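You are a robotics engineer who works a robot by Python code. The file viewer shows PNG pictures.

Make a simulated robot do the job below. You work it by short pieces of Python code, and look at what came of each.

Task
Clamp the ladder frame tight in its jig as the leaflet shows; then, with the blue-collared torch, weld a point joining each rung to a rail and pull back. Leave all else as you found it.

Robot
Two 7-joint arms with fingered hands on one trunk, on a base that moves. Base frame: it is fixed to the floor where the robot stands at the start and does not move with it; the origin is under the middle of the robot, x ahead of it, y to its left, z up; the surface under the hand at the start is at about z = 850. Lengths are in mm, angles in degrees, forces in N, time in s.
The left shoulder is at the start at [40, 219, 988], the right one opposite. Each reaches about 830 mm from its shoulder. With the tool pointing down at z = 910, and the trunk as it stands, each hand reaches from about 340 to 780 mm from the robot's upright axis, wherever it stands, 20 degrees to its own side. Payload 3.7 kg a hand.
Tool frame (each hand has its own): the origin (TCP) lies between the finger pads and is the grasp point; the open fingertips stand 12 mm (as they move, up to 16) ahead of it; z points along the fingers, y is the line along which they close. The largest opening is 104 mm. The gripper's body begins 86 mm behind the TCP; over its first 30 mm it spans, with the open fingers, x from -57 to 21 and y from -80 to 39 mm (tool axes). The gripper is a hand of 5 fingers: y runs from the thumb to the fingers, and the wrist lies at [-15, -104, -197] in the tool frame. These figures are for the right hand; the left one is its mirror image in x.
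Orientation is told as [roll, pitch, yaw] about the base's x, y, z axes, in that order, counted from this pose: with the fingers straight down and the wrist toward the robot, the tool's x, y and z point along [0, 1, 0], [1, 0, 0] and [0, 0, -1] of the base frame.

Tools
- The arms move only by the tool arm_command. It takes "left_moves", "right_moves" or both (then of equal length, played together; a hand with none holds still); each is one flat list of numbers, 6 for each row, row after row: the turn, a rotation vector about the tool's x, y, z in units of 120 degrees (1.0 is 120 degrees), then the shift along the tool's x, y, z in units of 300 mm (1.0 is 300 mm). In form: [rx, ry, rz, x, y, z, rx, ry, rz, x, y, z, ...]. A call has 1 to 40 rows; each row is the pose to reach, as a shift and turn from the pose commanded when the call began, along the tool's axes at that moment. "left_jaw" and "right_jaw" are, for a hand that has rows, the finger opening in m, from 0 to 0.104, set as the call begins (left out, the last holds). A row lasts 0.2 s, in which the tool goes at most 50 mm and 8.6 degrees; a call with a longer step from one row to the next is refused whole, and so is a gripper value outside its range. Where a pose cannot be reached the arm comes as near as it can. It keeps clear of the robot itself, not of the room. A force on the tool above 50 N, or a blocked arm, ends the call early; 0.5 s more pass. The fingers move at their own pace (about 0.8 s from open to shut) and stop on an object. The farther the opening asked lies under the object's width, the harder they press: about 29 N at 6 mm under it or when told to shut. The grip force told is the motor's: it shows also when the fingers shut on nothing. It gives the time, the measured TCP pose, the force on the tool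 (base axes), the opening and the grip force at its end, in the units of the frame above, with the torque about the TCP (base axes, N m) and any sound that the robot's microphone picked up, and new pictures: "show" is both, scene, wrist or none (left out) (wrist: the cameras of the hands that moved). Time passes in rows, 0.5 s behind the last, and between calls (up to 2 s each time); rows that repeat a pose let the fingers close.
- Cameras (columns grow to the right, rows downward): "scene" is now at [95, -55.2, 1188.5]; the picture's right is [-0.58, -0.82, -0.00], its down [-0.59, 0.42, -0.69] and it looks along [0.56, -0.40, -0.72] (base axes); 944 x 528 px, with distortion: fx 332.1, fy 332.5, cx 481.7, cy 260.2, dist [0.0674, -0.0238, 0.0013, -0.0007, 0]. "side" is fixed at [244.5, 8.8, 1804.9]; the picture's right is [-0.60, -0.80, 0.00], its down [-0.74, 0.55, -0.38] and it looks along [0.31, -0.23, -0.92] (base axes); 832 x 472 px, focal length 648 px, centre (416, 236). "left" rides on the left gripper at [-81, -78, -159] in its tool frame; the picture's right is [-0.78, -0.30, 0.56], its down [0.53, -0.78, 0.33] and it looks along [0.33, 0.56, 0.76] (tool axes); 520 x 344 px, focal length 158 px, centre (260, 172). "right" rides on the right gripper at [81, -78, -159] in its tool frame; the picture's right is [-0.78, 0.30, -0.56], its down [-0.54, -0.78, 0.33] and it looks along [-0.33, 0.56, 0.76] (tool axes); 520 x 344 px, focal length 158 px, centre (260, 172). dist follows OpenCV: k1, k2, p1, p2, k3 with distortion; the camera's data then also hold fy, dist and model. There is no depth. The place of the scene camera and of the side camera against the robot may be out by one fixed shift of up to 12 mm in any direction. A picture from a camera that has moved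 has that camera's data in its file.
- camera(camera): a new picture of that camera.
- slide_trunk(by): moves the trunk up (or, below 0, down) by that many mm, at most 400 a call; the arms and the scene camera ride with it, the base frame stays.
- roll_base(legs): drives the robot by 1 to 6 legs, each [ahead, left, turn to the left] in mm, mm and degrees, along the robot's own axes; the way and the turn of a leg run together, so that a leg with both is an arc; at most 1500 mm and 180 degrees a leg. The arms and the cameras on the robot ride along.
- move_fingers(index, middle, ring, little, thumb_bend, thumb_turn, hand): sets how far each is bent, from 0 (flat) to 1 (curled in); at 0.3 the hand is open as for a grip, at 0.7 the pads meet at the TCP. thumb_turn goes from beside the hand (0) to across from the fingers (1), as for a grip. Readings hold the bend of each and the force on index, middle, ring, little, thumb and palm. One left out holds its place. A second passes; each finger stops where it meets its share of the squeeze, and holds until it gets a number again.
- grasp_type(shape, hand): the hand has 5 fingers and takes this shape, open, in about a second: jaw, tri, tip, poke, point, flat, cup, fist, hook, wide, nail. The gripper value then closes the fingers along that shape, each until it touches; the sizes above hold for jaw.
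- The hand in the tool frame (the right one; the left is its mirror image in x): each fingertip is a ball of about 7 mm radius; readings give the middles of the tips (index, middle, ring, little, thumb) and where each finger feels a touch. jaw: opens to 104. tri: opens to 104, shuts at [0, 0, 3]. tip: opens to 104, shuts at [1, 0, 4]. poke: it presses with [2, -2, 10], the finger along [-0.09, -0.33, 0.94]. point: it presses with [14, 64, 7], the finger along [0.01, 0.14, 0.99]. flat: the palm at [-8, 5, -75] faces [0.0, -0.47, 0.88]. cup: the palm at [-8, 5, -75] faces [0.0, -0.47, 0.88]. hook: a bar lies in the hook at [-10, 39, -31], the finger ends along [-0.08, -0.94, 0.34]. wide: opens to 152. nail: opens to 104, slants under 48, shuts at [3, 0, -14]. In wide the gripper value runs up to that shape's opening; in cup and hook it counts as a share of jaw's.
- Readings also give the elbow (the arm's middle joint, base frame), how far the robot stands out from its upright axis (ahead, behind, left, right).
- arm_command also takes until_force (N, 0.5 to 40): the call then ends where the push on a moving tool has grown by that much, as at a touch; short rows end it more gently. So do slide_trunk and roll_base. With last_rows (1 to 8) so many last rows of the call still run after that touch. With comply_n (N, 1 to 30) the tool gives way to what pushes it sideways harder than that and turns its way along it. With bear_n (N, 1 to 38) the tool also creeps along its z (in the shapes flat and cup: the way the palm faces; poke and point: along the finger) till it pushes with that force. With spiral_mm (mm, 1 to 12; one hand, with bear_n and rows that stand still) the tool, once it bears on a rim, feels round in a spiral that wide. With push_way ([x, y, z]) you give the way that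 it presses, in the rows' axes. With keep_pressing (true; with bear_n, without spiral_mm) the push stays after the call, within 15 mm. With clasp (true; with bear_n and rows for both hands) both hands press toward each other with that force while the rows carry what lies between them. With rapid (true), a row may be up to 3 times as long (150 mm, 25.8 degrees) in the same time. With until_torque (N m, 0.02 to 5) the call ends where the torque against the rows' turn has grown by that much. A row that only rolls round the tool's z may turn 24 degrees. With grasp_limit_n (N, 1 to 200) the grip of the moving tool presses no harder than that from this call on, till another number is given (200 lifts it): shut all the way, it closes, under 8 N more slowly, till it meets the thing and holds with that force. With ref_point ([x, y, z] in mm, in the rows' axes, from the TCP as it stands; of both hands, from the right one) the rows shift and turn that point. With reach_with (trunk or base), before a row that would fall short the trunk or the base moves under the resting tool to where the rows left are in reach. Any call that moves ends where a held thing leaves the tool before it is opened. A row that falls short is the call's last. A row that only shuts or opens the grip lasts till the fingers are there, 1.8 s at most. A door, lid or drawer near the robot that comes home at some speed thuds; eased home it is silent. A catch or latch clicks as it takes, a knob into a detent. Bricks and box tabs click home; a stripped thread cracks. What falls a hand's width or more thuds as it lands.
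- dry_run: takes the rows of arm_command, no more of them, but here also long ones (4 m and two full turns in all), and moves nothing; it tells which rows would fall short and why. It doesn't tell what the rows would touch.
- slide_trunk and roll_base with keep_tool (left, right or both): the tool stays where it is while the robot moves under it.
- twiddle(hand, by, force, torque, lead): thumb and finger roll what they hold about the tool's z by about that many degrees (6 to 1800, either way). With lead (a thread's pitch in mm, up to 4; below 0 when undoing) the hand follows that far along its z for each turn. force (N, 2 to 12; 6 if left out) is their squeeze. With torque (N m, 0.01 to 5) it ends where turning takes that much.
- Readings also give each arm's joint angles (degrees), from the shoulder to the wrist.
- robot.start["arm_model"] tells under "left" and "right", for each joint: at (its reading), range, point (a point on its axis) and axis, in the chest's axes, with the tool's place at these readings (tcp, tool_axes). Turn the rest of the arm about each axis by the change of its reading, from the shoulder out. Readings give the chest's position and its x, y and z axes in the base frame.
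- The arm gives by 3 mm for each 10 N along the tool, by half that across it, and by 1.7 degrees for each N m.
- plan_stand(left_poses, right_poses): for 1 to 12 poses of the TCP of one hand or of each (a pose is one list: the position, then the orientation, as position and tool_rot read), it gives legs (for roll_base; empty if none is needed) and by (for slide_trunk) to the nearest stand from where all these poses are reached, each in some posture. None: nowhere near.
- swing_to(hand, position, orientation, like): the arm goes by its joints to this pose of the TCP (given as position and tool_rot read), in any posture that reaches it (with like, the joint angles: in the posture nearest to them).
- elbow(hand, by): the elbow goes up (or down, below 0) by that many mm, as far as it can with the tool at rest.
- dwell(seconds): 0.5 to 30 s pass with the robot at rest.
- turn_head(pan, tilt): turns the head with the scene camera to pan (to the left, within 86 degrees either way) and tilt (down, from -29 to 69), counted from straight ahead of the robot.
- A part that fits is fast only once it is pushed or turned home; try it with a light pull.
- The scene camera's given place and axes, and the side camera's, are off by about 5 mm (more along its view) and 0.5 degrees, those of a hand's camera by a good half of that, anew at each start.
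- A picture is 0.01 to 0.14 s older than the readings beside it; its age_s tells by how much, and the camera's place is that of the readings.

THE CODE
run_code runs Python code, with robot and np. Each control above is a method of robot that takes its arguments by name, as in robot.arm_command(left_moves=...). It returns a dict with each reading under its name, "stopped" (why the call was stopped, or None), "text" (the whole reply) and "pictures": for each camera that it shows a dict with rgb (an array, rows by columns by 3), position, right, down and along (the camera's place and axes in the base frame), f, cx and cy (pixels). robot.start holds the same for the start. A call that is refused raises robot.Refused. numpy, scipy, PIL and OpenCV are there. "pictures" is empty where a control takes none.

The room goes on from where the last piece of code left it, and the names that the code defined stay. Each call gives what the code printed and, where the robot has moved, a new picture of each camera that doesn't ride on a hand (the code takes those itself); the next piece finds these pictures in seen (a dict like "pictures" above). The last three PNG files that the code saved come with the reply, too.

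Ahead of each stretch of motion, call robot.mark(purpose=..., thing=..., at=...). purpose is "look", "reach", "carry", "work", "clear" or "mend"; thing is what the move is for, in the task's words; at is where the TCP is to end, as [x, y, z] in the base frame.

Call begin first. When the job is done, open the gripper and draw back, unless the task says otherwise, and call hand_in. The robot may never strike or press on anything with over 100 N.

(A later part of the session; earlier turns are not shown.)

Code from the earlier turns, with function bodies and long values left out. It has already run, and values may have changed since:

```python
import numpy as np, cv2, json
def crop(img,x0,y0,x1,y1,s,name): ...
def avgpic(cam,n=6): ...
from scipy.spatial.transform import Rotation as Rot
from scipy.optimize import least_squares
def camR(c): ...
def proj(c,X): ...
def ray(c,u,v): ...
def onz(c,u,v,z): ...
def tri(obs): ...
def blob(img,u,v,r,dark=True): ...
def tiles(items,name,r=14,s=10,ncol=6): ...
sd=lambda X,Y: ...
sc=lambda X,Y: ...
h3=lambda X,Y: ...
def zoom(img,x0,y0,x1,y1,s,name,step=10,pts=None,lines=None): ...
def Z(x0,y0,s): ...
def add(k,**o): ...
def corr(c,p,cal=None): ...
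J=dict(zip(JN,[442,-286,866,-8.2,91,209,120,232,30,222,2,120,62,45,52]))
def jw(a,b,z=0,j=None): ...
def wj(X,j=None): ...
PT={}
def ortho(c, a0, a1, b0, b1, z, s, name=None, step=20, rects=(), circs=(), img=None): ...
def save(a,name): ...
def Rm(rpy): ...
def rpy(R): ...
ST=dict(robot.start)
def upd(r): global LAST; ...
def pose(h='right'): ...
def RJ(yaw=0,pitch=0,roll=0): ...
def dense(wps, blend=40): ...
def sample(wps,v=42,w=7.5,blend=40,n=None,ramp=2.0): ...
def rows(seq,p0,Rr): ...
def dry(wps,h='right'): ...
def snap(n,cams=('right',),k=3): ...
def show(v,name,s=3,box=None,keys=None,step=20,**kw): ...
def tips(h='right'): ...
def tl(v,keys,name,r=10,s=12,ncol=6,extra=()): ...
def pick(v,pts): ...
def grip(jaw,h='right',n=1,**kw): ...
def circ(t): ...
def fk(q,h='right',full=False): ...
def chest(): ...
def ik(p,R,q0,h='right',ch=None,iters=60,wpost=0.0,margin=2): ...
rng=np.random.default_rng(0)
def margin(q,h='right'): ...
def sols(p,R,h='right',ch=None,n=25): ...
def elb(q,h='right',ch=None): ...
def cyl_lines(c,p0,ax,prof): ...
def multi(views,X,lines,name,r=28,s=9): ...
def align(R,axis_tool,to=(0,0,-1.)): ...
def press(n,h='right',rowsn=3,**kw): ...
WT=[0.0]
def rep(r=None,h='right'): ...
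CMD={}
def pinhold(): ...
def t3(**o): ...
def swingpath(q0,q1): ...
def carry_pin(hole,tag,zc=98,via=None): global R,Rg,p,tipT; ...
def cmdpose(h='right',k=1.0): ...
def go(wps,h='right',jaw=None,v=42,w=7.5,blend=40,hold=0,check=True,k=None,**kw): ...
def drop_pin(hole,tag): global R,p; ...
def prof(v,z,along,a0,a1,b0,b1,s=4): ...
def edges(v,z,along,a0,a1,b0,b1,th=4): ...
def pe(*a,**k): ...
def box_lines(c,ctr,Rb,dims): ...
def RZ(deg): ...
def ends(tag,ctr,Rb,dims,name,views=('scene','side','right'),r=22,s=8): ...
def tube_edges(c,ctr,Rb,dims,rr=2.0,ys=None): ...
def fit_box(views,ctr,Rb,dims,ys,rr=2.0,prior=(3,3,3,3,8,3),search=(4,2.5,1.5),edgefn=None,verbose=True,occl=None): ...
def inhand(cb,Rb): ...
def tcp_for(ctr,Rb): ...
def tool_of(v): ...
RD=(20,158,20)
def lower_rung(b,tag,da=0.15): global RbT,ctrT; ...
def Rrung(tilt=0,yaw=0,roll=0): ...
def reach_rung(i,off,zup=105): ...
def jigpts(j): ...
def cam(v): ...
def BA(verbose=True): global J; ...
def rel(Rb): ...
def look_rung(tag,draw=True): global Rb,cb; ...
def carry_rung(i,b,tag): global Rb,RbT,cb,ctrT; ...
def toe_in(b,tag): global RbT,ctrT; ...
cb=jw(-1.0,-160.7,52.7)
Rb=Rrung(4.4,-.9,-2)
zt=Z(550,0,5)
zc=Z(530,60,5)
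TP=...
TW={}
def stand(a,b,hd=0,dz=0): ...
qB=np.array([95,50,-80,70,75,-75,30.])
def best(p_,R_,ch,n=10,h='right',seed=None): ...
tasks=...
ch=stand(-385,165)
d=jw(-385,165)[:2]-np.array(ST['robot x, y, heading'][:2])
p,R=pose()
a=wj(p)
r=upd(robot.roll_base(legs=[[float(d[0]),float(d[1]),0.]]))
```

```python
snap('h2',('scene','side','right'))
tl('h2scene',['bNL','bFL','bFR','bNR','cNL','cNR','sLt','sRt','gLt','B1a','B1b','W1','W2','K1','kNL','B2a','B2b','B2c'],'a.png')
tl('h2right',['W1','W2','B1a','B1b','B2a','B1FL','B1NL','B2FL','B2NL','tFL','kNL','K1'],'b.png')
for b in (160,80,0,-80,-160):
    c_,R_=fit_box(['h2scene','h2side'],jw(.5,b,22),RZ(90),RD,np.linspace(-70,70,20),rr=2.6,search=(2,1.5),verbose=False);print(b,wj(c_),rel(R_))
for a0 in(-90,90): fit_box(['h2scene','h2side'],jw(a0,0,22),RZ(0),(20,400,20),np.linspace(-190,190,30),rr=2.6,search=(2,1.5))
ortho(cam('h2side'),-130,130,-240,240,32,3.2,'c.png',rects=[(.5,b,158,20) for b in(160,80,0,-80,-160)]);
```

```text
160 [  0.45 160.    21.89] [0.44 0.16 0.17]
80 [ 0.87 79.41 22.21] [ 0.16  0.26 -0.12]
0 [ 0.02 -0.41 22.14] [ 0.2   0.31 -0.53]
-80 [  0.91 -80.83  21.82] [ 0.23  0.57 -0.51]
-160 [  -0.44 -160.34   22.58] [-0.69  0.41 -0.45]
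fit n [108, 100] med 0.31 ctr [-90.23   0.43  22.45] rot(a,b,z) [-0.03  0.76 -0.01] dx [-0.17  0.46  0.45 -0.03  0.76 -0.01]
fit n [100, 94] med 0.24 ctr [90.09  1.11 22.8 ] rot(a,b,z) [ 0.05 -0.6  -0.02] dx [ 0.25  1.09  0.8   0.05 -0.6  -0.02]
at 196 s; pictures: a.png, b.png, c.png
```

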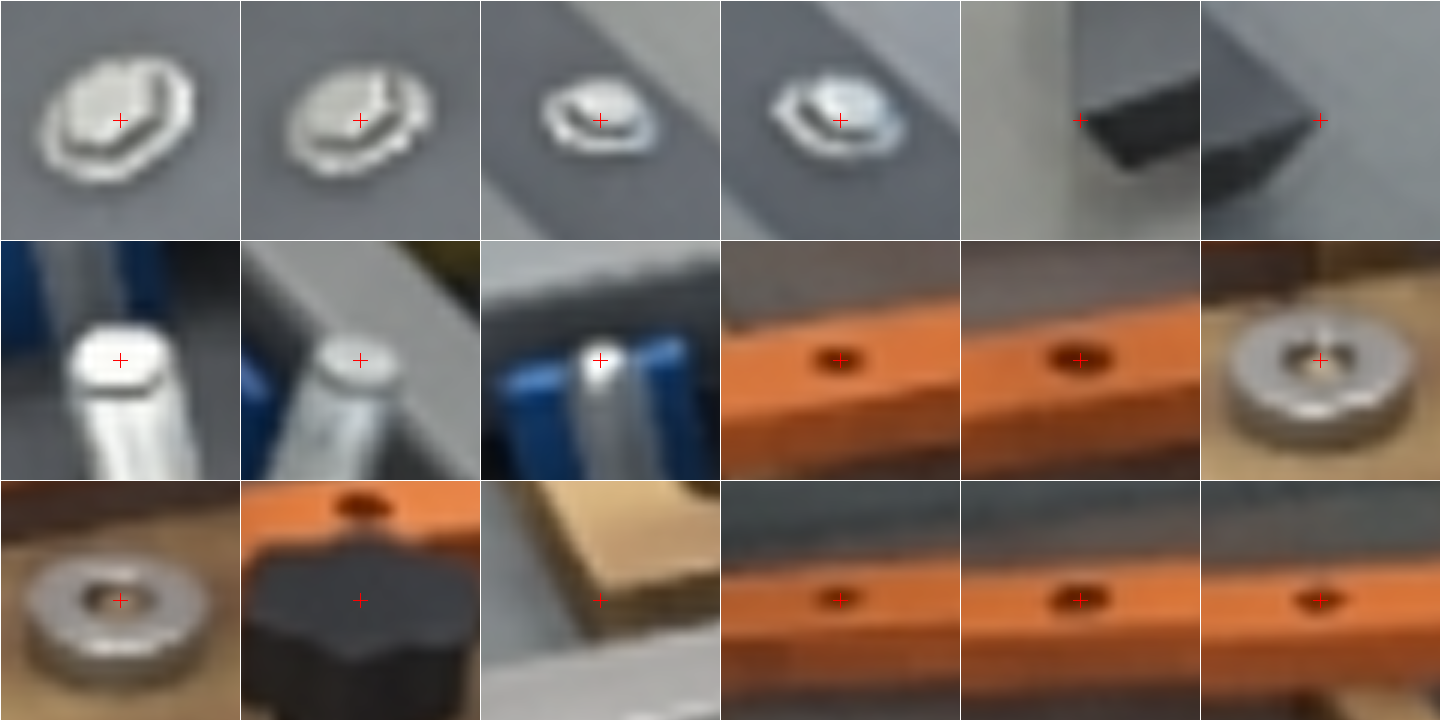

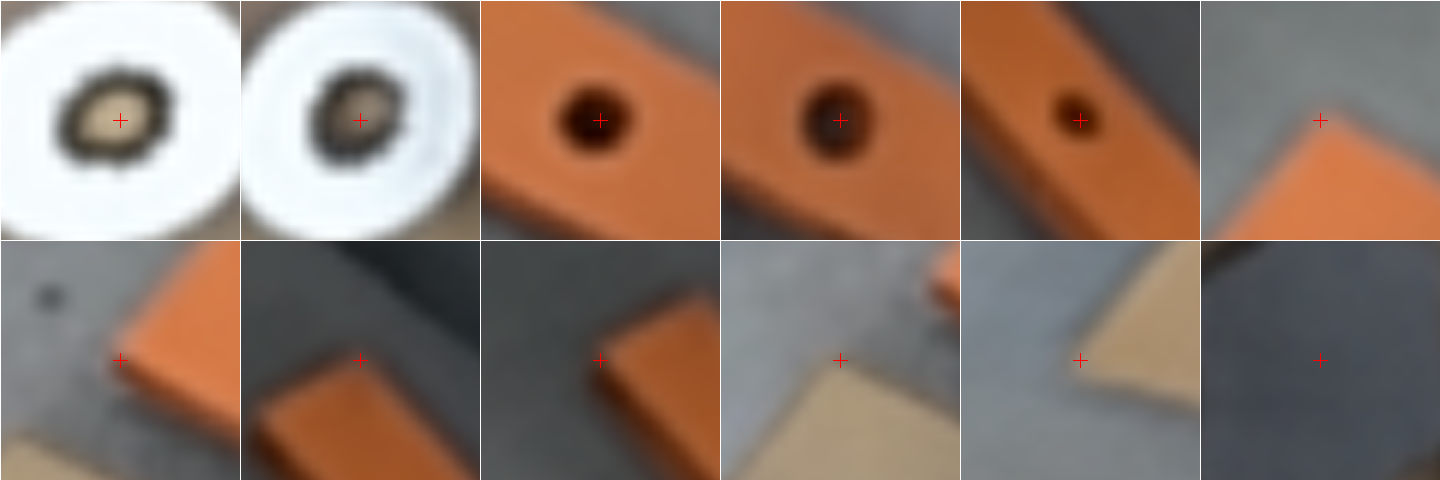

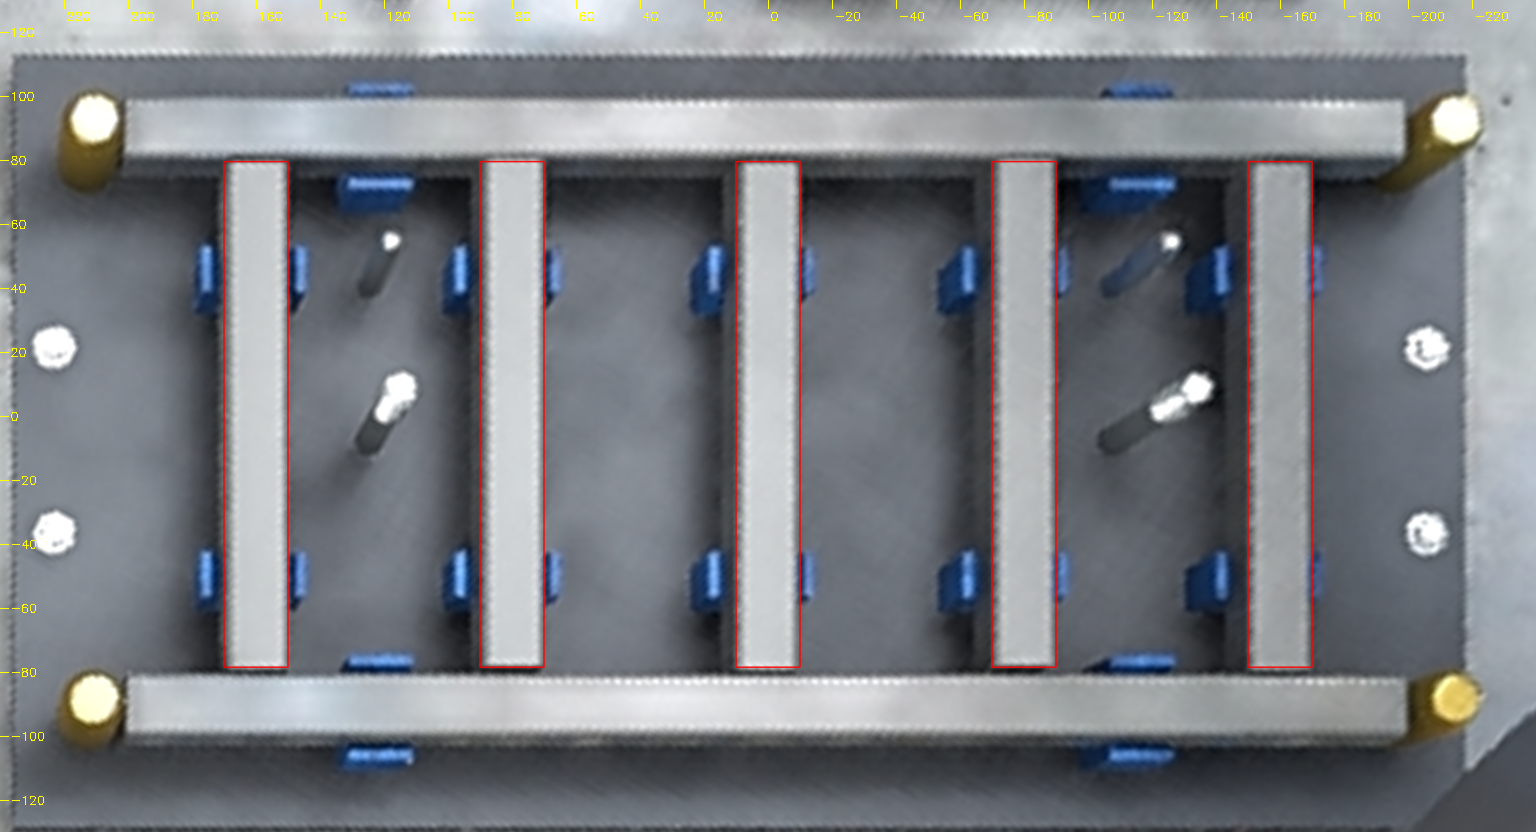

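```python
pick('h2scene',[(117,119),(358,119),(600,117),(838,117),(1079,117),(1318,117),(120,355),(359,358),(600,356),(838,360),(1079,359),(1318,359),(119,599),None,(600,597),(837,598),(1079,600),(1319,601)])
pick('h2right',[(114,117),(358,116),(595,120),(837,121),(1077,117),None,None,None,None,(833,358),None,None])
BA(False);print({k:round(float(v),2) for k,v in J.items()})
BD=(24,212,10)
ysB=np.linspace(-100,100,30)
B1=fit_box(['p1side','h2scene','h1side','h2right'],jw(284,-115.8,5.2),RZ(-.6),BD,ysB,rr=.3,search=(2,1.5))
d=wj(PT['B2a'])-wj(PT['B2c']);print(d,np.degrees(np.arctan2(-d[0],d[1])),np.degrees(np.arcsin(d[2]/100)))
B2=fit_box(['side','h2scene','h1side','h2right'],PT['B2b']-[0,0,5],RZ(-20.4)@Rot.from_euler('x',-4.8,degrees=True).as_matrix(),BD,ysB,rr=.3,search=(2,1.5))
ortho(cam('h2right'),200,320,-220,0,24,6,'a.png',step=10,circs=[(232,-139.7,19)]);
ortho(cam('h2right'),200,320,-140,0,10.2,8,'b.png',step=10,rects=[(284,-115.8,24,212,-.6)],circs=[(284.7,-65.8,4.5),(284,-115.8,5.5)]);
ortho(cam('side'),200,450,-260,0,24,5.5,'c.png',step=10,circs=[(232,-139.7,19),(232,-194.7,19)]);
```

```text
{'cx': 442.91, 'cy': -290.89, 'z': 862.81, 'yaw': -8.22, 'ha': 89.98, 'hb': 210.91, 'ca': 124.62, 'cb': 234.53, 'ba': 30.05, 'bb': 221.79, 'bz': 1.62, 'sb': 119.98, 'sh': 64.34, 'ga': 50.11, 'gh': 46.42}
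fit n [90, 101, 92, 62] med 0.24 ctr [ 283.93 -116.04    5.28] rot(a,b,z) [ 0.25 -2.49 -0.86] dx [-0.11 -0.23  0.08  0.26 -2.49 -0.26]
[34.41 93.51 -8.02] -20.205407966517736 -4.599344085269016
fit n [108, 108, 108, 34] med 0.11 ctr [ 384.84 -139.18    1.58] rot(a,b,z) [ -4.78  -0.96 -20.25] dx [-0.28 -0.15  0.12  0.29 -1.78  0.07]
at 196 s; pictures: a.png, b.png, c.png
```

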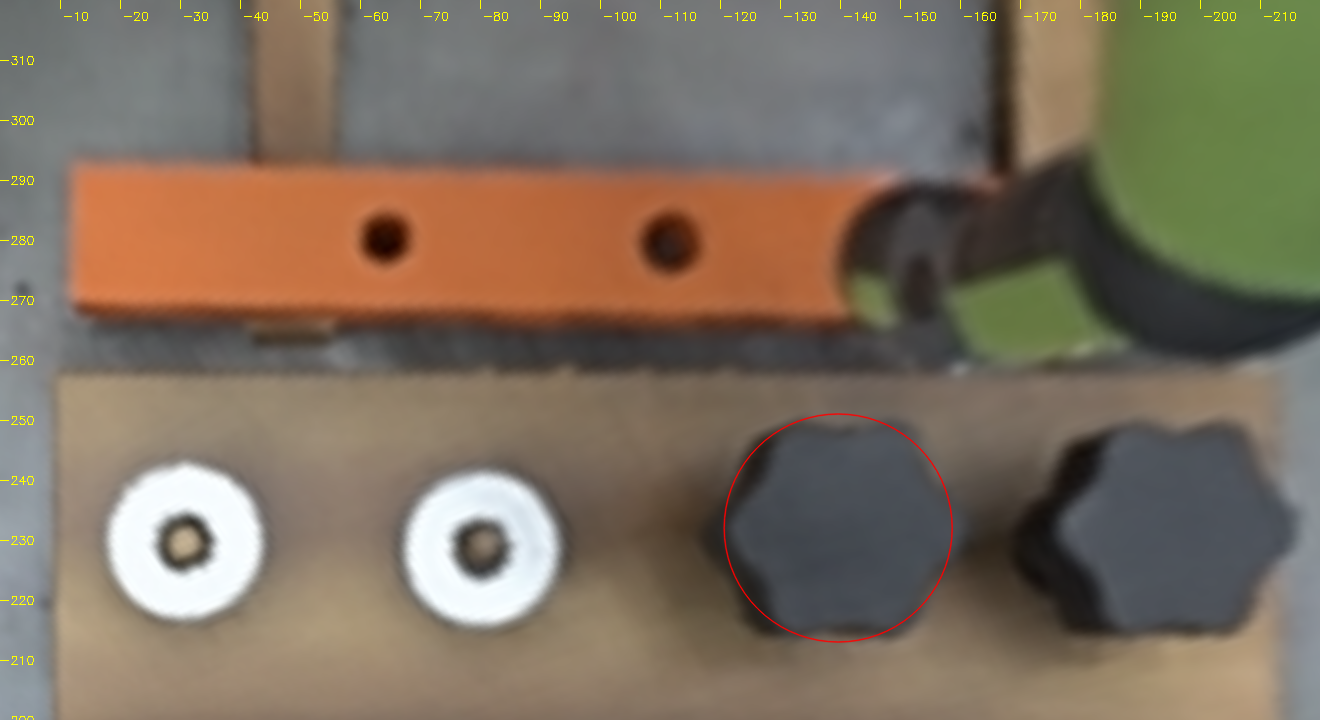

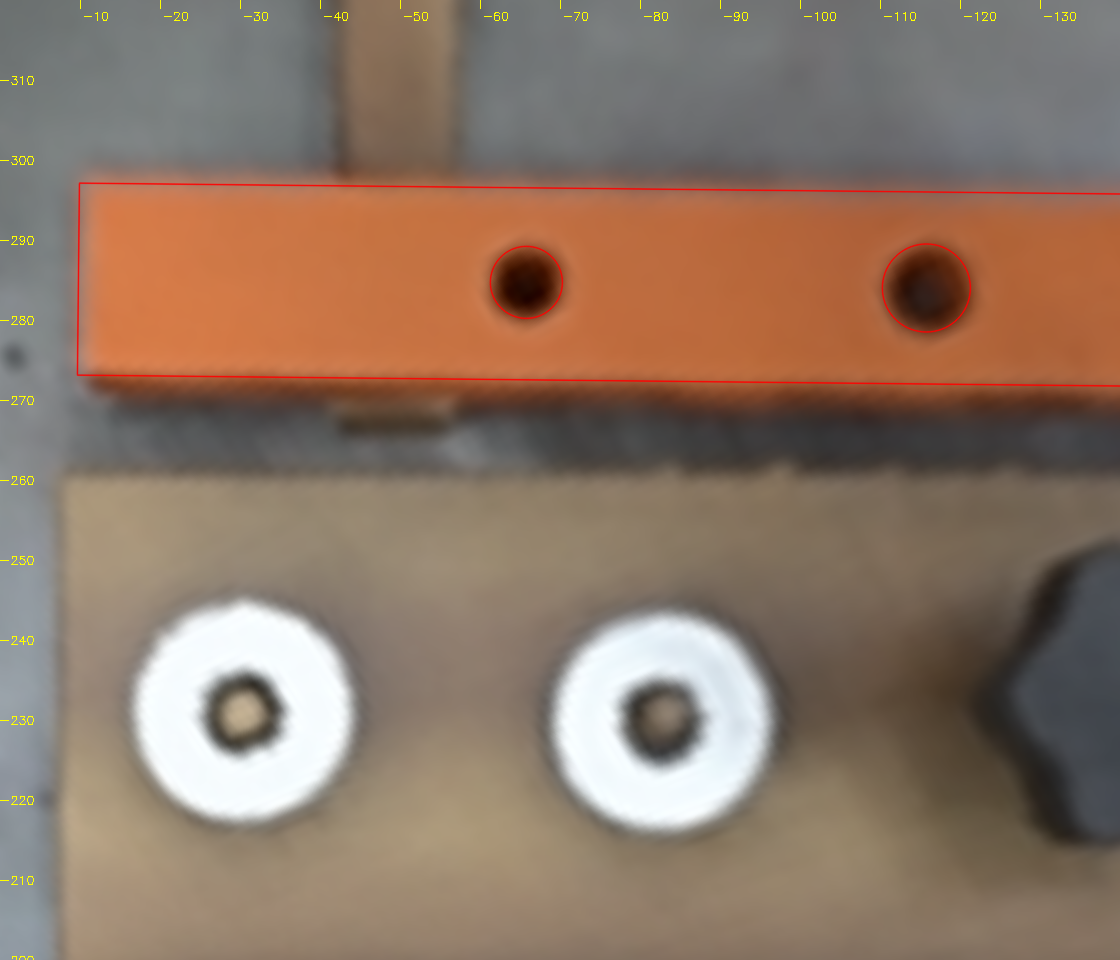

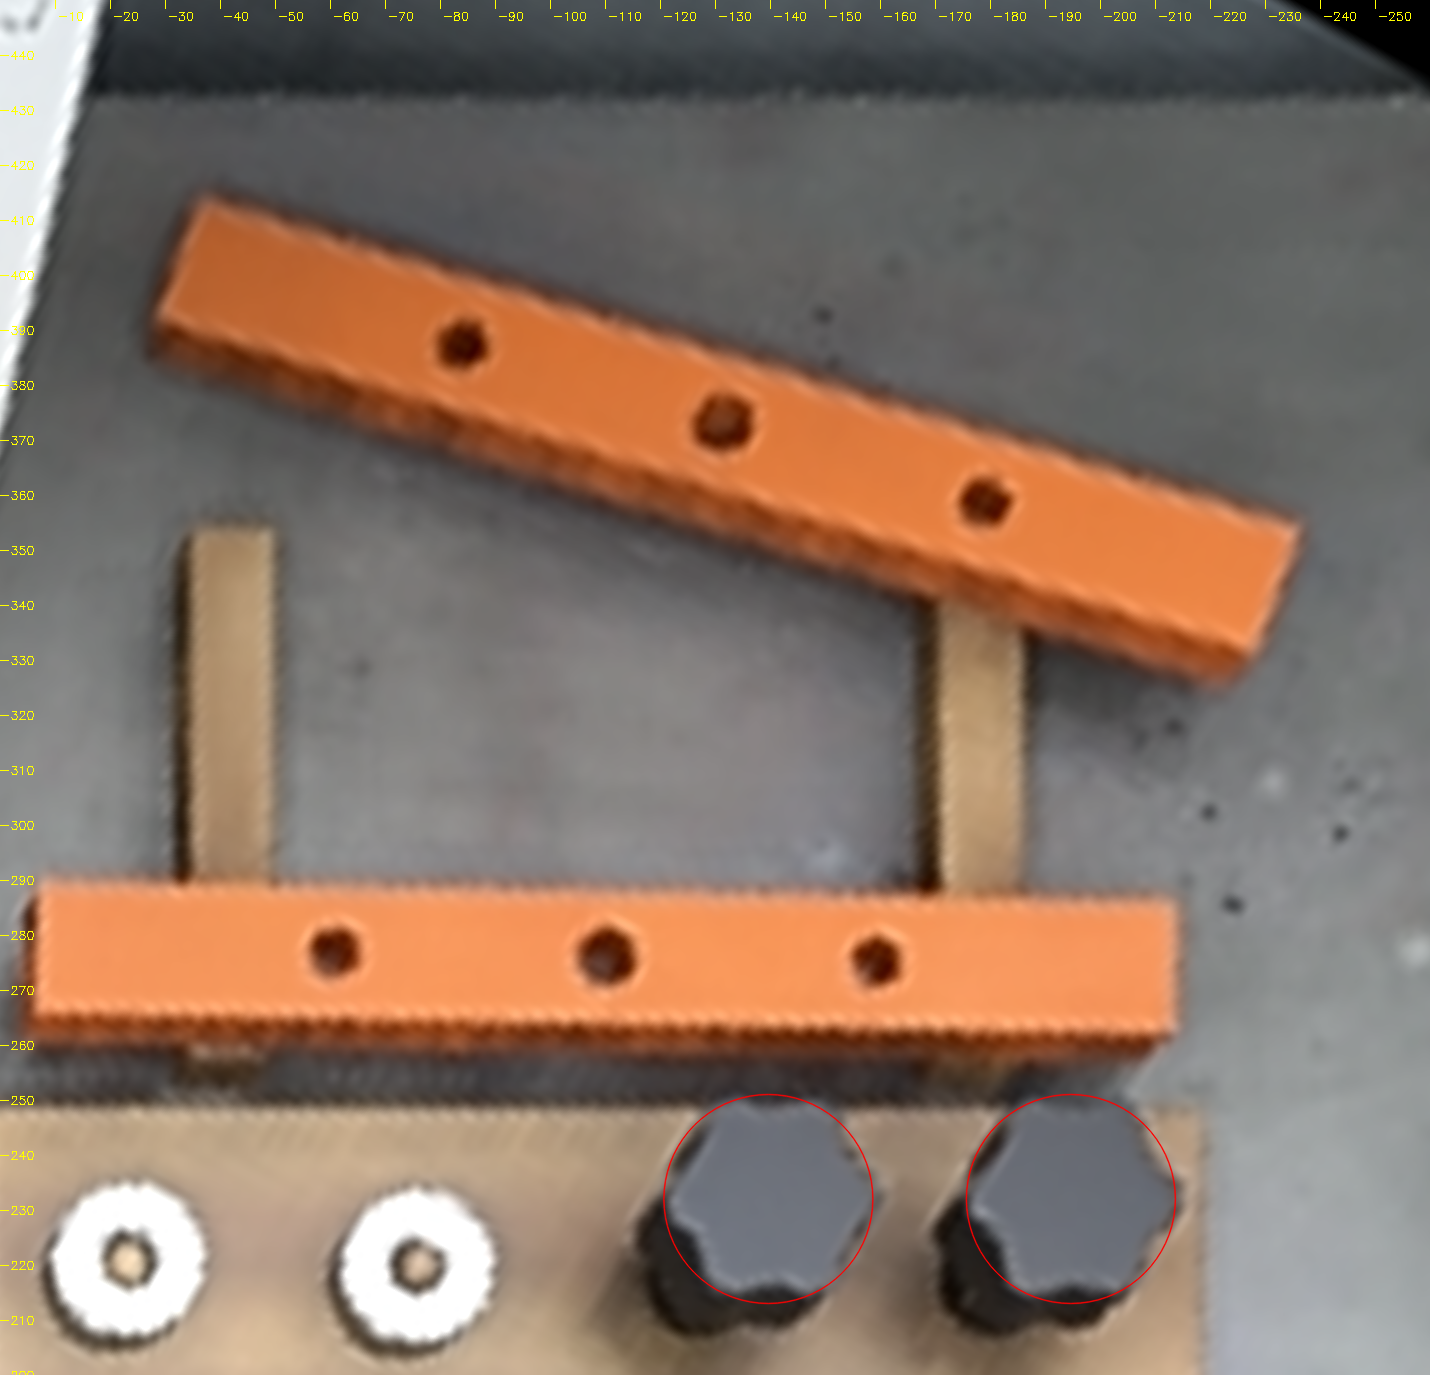

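```python
robot.mark(purpose='reach',thing='first clamp bar',at=list(jw(284.5,-114,8.5)))
go([(jw(284.5,-114,32),RJ(-.8))],v=30,jaw=35,k=.6)
go([(jw(284.5,-114,8.5),RJ(-.8))],v=14,k=.35)
r=grip(15,grasp_limit_n=22,n=3)
p,R=cmdpose('right',.35);a=wj(p)
ctrT=R.T@(jw(284,-116,5.2)-p);RbT=R.T@RZ(-.8);print(ctrT)
```

```text
t 197.0 | jig [ 283.9 -113.7   32.3] rot [-0.2 -0.2 -0.6] F [0.4, 0.2, 0.4] T [-0.02, 0.02, -0.01] gap 34.5 grip 0.1 ff [0.0, 0.0, 0.0, 0.1, 0.1, 0.0]  
t 198.0 | jig [ 285.  -113.7    7.8] rot [ 0.3 -0.3 -1.1] F [-0.2, 0.1, 0.0] T [0.0, -0.02, 0.01] gap 34.7 grip 0.0 ff [0.0, 0.0, 0.0, 0.0, 0.0, 0.0]  
t 199.6 | jig [ 284.9 -113.5    7.8] rot [ 0.3 -0.3 -1.1] F [-1.0, -0.2, 0.3] T [-0.02, 0.02, -0.02] gap 19.4 grip 20.5 ff [10.2, 9.1, 0.1, 0.1, 20.1, 0.0]  
     {'right_mean force': [-0.65, 0.12, -0.04], 'right_touch': [[9.7, 13.4, 4.3], [-9.2, 12.2, 3.2], None, None, [-0.5, -11.1, 3.0]]}
   tips [[8.7, 17.2, 4.3], [-8.9, 16.5, 3.4], [-26.1, -6.7, -62.8], [-35.8, -8.0, -68.6], [-0.3, -16.6, 3.4]]
[-2.17 -0.63  3.05]
at 200 s; pictures: scene, side
```

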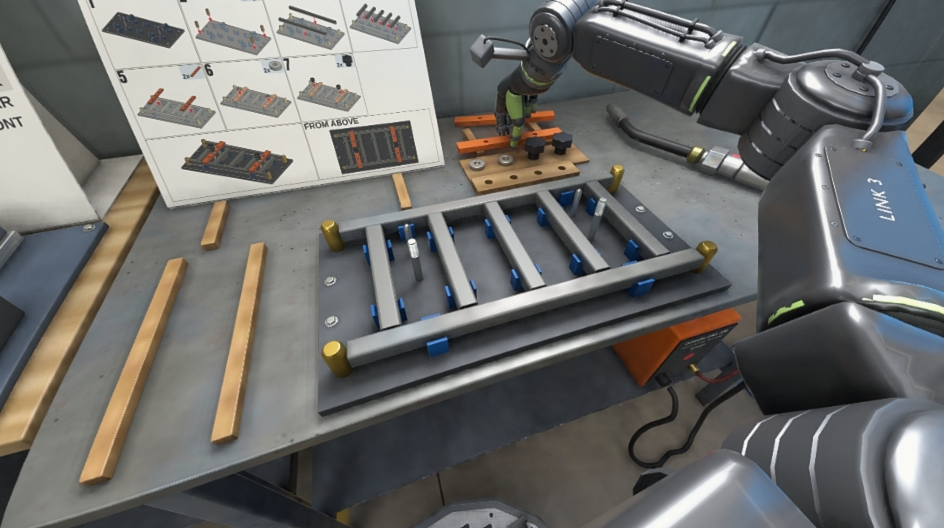

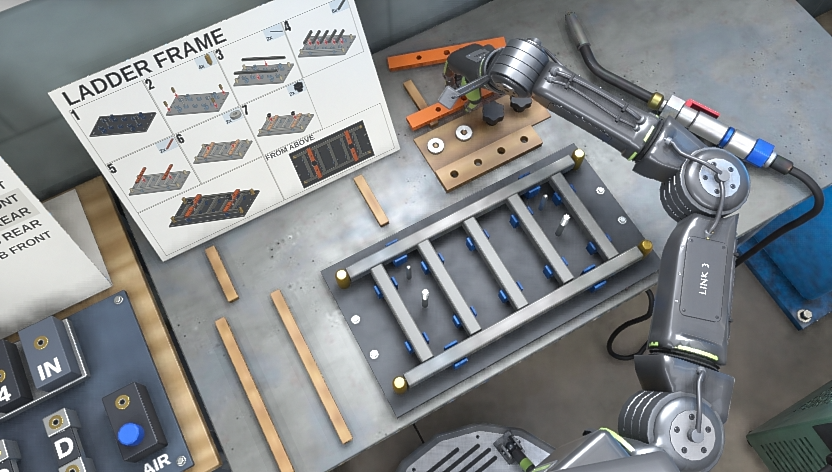

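```python
def look_bar(tag,draw=True):
    global cb,Rb
    snap(tag,('right','scene','side'));p,R=pose();print('ctr',wj(p+R@ctrT))
    ys=np.array([y for y in np.linspace(-101,101,34) if abs(y)>20])
    for vs in(['scene','side','right'],['scene','side']):
        cb,Rb=fit_box([tag+v for v in vs],p+R@ctrT,R@RbT,BD,ys,rr=.3,prior=(2,2,2,3,5,2),search=(5,3,1.5));print('   rel',rel(Rb))
    if draw: ends(tag,cb,Rb,BD,'a.png')
WT[0]=2.0
robot.mark(purpose='carry',thing='first clamp bar',at=list(tcp_for(jw(0,120,37),RZ(90))[0]))
go([(jw(a[0],a[1],100),R,35),tcp_for(jw(0,120,108),RZ(90))+(16,),tcp_for(jw(0,120,78),RZ(90))],v=36,w=8,hold=1,k=.35)
look_bar('b1')
```

```text
t 203.5 | jig [ -3.5 120.   81. ] rot [-0.1  0.  89.8] F [0.0, -0.2, -5.1] T [-0.02, 0.01, -0.01] gap 18.8 grip 19.6 ff [8.3, 8.0, 0.0, 0.0, 16.3, 0.1]  
     {'right_touch': [[9.2, 13.0, 4.4], [-7.9, 13.1, 4.0], None, None, [0.0, -11.5, 2.9]]}
ctr [ -1.33 119.39  77.95]
fit n [61, 69, 48] med 0.24 ctr [ -0.58 121.12  78.42] rot(a,b,z) [-0.35  1.79 89.42] dx [ 0.99  1.61  0.47  1.12  1.26 -0.49]
   rel [-1.36  0.92 -0.57]
fit n [65, 48] med 0.22 ctr [ -1.46 120.71  77.4 ] rot(a,b,z) [-3.13  6.   89.37] dx [ 0.06  1.33 -0.54  2.03  5.71 -0.44]
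   rel [-5.82  1.83 -0.54]
at 204 s; pictures: scene, side, a.png
```

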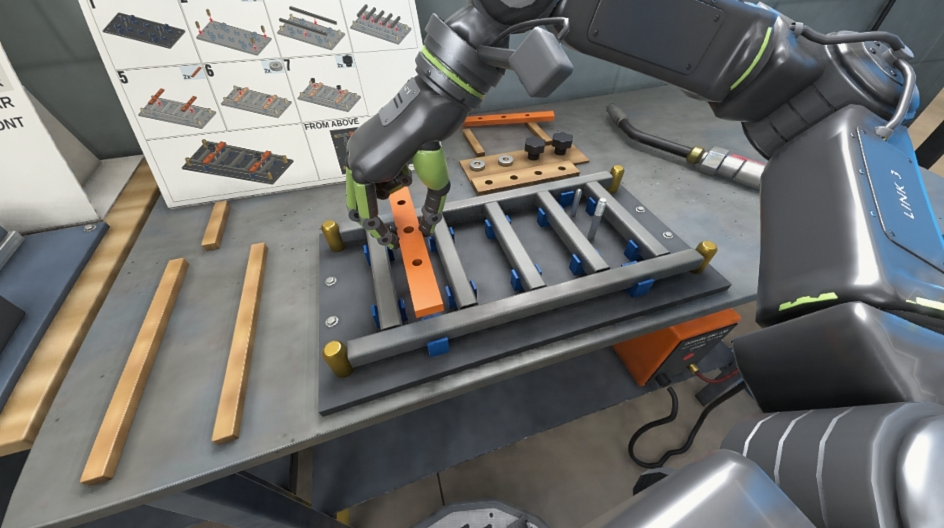

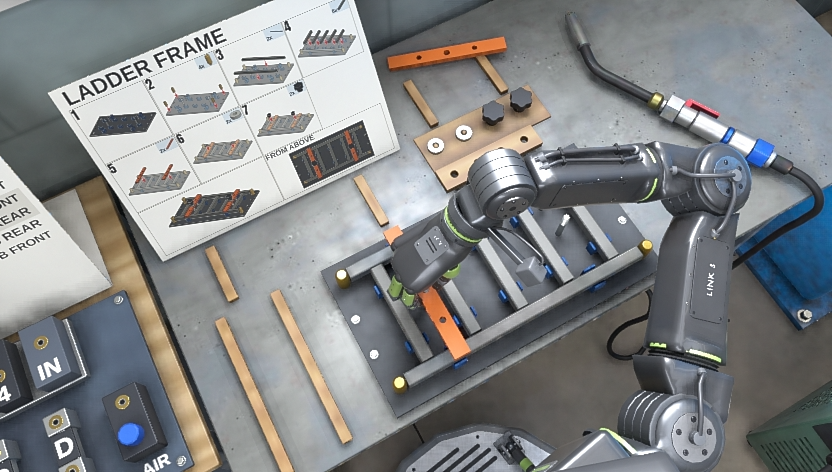

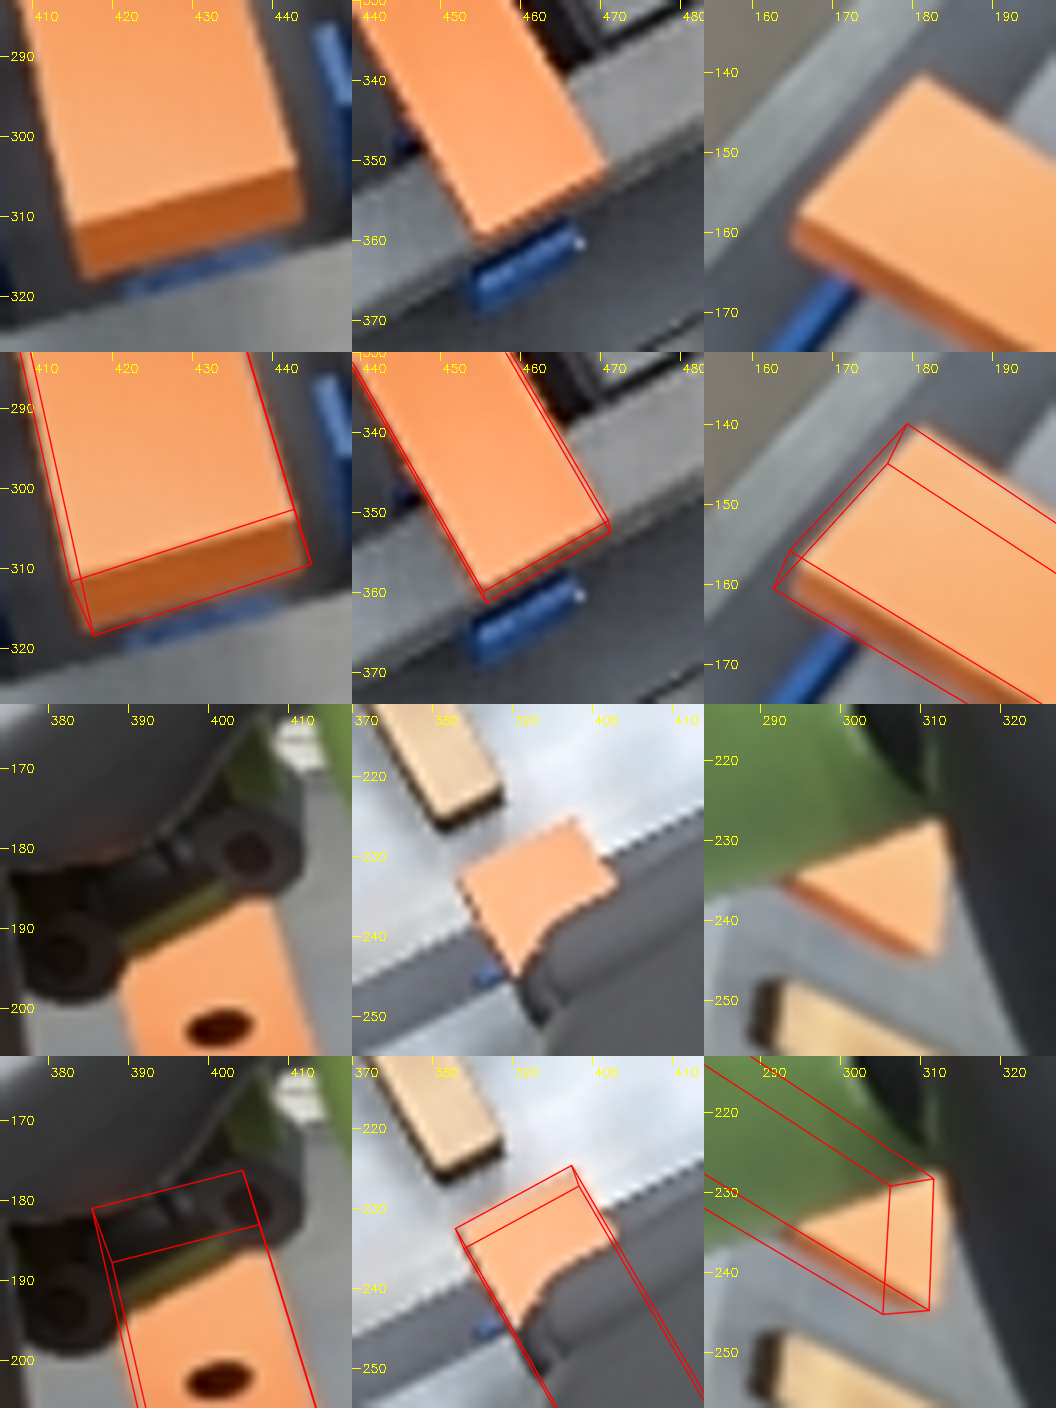

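```python
BD=(24,210.5,10)
def hole_px(v,X,rmm):
    c=cam(v);u=proj(c,X)[0];r=rmm*1.7*c['f']/np.linalg.norm(X-c['position'])
    g=c['rgb'].astype(float);red=g[...,0]
    for it in range(3):
        yy,xx=np.mgrid[int(u[1]-r-1):int(u[1]+r+2),int(u[0]-r-1):int(u[0]+r+2)]
        d=np.hypot(xx+.5-u[0],yy+.5-u[1]);w=red[yy,xx];ring=(d>r*.8)&(d<=r)
        bg=np.median(w[ring]);orange=np.mean((g[yy,xx,0]-g[yy,xx,2])[ring]>60)
        m=np.clip(((bg-w)/bg-.15)/.3,0,1)*(d<r*.85)
        if m.sum()<2: return None
        u=np.array([((xx+.5)*m).sum(),((yy+.5)*m).sum()])/m.sum()
    return u if orange>.9 else None
def fit_holes(tag,cb,Rb,views=('scene','side','right')):
    obs=[]
    for v in views:
        for y,rr in((50,4.5),(0,5.3),(-50,4.5)):
            u=hole_px(tag+v,cb+Rb@[0,y,5],rr)
            if u is not None: obs.append((tag+v,y,u))
    def ps(x): return cb+x[:3],Rb@Rot.from_rotvec(np.radians(x[3:])).as_matrix()
    def res(x):
        c_,R_=ps(x);return np.concatenate([(proj(cam(v),c_+R_@[0,y,5])[0]-u)/(.7 if 'right' in v else .25) for v,y,u in obs]+[x/np.array([2,2,1.5,1,1,1])])
    s=least_squares(res,np.zeros(6));c_,R_=ps(s.x)
    print([(v,y,np.round(proj(cam(v),c_+R_@[0,y,5])[0]-u,1).tolist()) for v,y,u in obs]);print('holes:',wj(c_),rel(R_))
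    tiles([(cam(v)['rgb'],u) for v,y,u in obs],'b.png',r=10,s=10)
    return c_,R_
ys=np.array([y for y in np.linspace(-101,101,34) if abs(y)>20])
cb,Rb=fit_box(['b1scene','b1side','b1right'],jw(-.6,121,78.2),Rrung(1,-.5,-1),BD,ys,rr=.3,prior=(2,2,2,3,5,2),search=(2.5,1.5));print(rel(Rb))
ch_,Rh_=fit_holes('b1',cb,Rb)
tl('b1scene',['bNL','bFL','bFR','bNR','cNL','sRt'],'a.png')
```

```text
fit n [61, 47, 48] med 0.19 ctr [ -1.11 121.11  78.55] rot(a,b,z) [ 0.17  1.39 89.42] dx [-0.49  0.18  0.35 -0.   -0.22 -0.08]
[-0.78  1.   -0.58]
[('b1scene', 50, [0.0, -0.1]), ('b1scene', 0, [0.0, -0.1]), ('b1scene', -50, [-0.0, 0.0]), ('b1side', 50, [-0.2, 0.1]), ('b1right', 50, [-0.7, 0.1]), ('b1right', 0, [-0.8, -0.0])]
holes: [ -1.34 121.21  77.6 ] [-0.78  0.73 -0.62]
at 204 s; pictures: b.png, a.png
```

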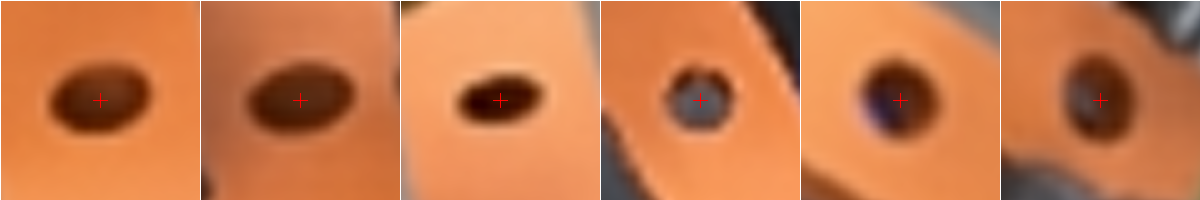

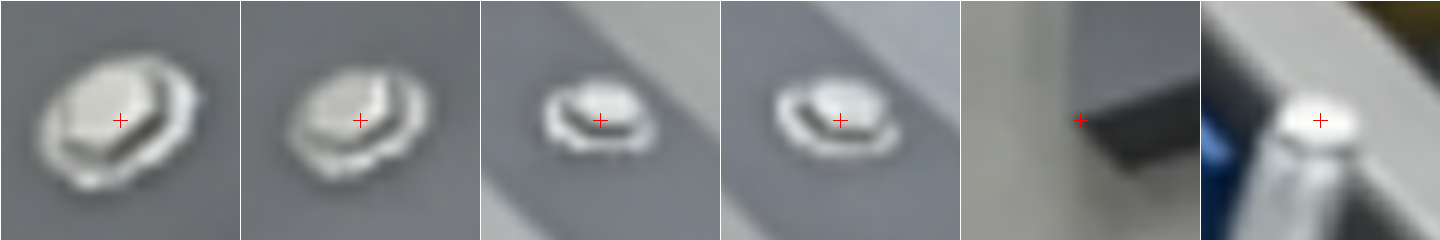

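```python
WT[0]=4.0
ctrT,RbT=inhand((cb+ch_)/2,Rrung(.85,-.6,-.8))
r=go([tcp_for(jw(0,120,73),RZ(90))+(1.5,),tcp_for(jw(0,120,33),RZ(90))],v=4,w=2,until_force=6,k=1)
p,R=pose();print('ctr',wj(p+R@ctrT))
snap('b2',('right','scene','side'))
zoom(cam('b2scene')['rgb'],340,160,500,360,5,'a.png',lines=box_lines(cam('b2scene'),jw(0,120,37),RZ(90),BD));
```

```text
t 206.9 | jig [ -2.4 119.9  42. ] rot [-0.9 -0.9 90.3] F [0.6, -1.7, -1.2] T [-0.04, 0.03, -0.02] gap 19.3 grip 21.8 ff [10.0, 8.7, 0.0, 0.1, 19.9, 0.0] | stop stopped in row 14 (right hand): the force on the tool changed by as much as was asked; the commanded pose now lies on the row's line, as far along as the tool got
     {'right_touch': [[9.2, 12.2, 3.0], [-9.0, 12.5, 3.0], None, None, [-0.4, -12.1, 3.5]]}
ctr [ -0.06 121.09  39.13]
at 207 s; pictures: scene, side, a.png
```

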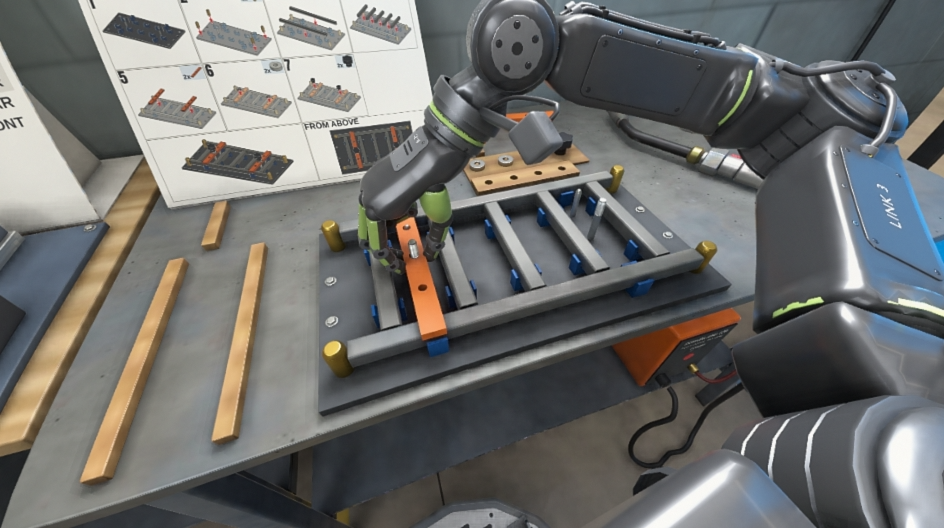

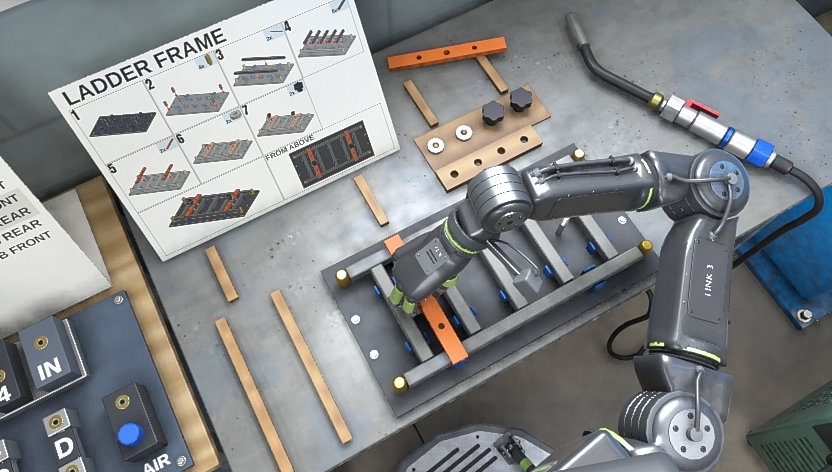

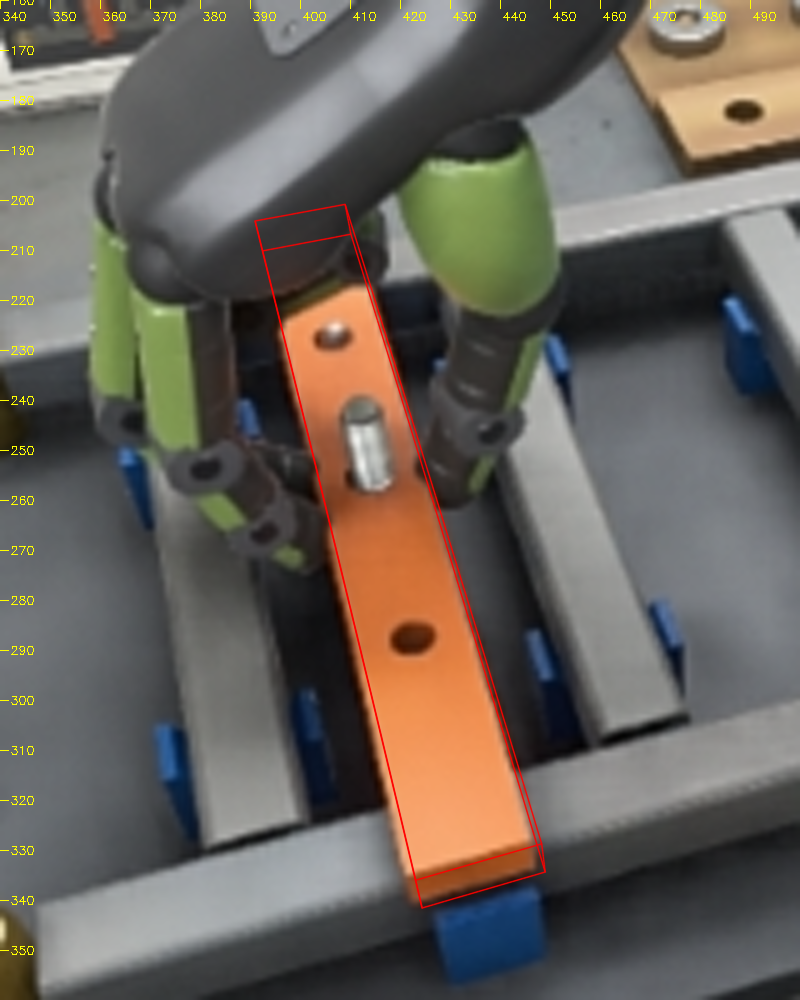

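```python
WT[0]=0;p,R=pose();a=wj(p)
robot.mark(purpose='clear',thing='first clamp bar',at=list(jw(a[0],a[1],100)))
grip(33)
RbT=RJ().T@RZ(0);ctrT=np.array([0,0,3.3])
B2c=jw(384.8,-139.2,1.6);B2R=RZ(-20.25)@Rot.from_euler('x',-4.6,degrees=True).as_matrix()
pg,Rg=tcp_for(B2c,B2R);print(wj(pg),rpy(Rg))
robot.mark(purpose='reach',thing='second clamp bar',at=list(pg))
go([(jw(a[0],a[1],108),R,25),(pg+[-25,0,80],Rg,30),(pg+[0,0,26],Rg)],v=38,w=8.2,jaw=37,k=.3);print(ST['right_joint angles'])
snap('b3',('right','scene','side'))
fit_box(['b3scene','b3side'],jw(0,120,37),RZ(90),BD,np.linspace(-100,100,30),rr=.3,search=(3,1.5))
show('b3right','a.png',keys=['B2a','B2b','B2c','W1','W2'],lines=box_lines(cam('b3right'),B2c,B2R,BD));
```

```text
t 208.2 | jig [ -1.9 120.7  40. ] rot [-0.9 -0.9 90.3] F [0.2, -0.3, -0.6] T [-0.01, -0.02, 0.01] gap 33.8 grip 0.1 ff [0.0, 0.0, 0.0, 0.0, 0.0, 0.0]  
     {'right_mean force': [0.14, -0.07, 0.0]}
   tips [[9.3, 22.7, 4.2], [-9.2, 24.1, 3.9], [-24.7, -7.2, -58.3], [-35.9, -7.2, -64.2], [0.1, -25.6, 2.8]]
[ 384.89 -138.95    4.89] [ -4.6    0.   -28.47]
NOT MOVED: right hand would fall short: row 19 (row 19: joint 4 at its end (1 is at the shoulder); short by 8.0 mm and 0.0 degrees; the last pose is in reach with the trunk moved by 50.0 mm; with reach_with the robot looks for a place from which the rows are in reach)
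right fingertips at the last pose, as now bent (base frame): [[830.0, -486.0, 888.0], [822.0, -502.0, 889.0], [790.0, -498.0, 952.0], [785.0, -507.0, 959.0], [783.0, -471.0, 890.0]]
Traceback (most recent call last):
  File "code73", line 9, in <module>
    go([(jw(a[0],a[1],108),R,25),(pg+[-25,0,80],Rg,30),(pg+[0,0,26],Rg)],v=38,w=8.2,jaw=37,k=.3);print(ST['right_joint angles'])
    ~~^^^^^^^^^^^^^^^^^^^^^^^^^^^^^^^^^^^^^^^^^^^^^^^^^^^^^^^^^^^^^^^^^^^^^^^^^^^^^^^^^^^^^^^^^^
  File "code34", line 15, in go
    if not t.startswith('every row is in reach'): print('NOT MOVED:',t);raise RuntimeError('reach')
                                                                        ^^^^^^^^^^^^^^^^^^^^^^^^^^^
RuntimeError: reach
at 208 s; pictures: scene, side
```

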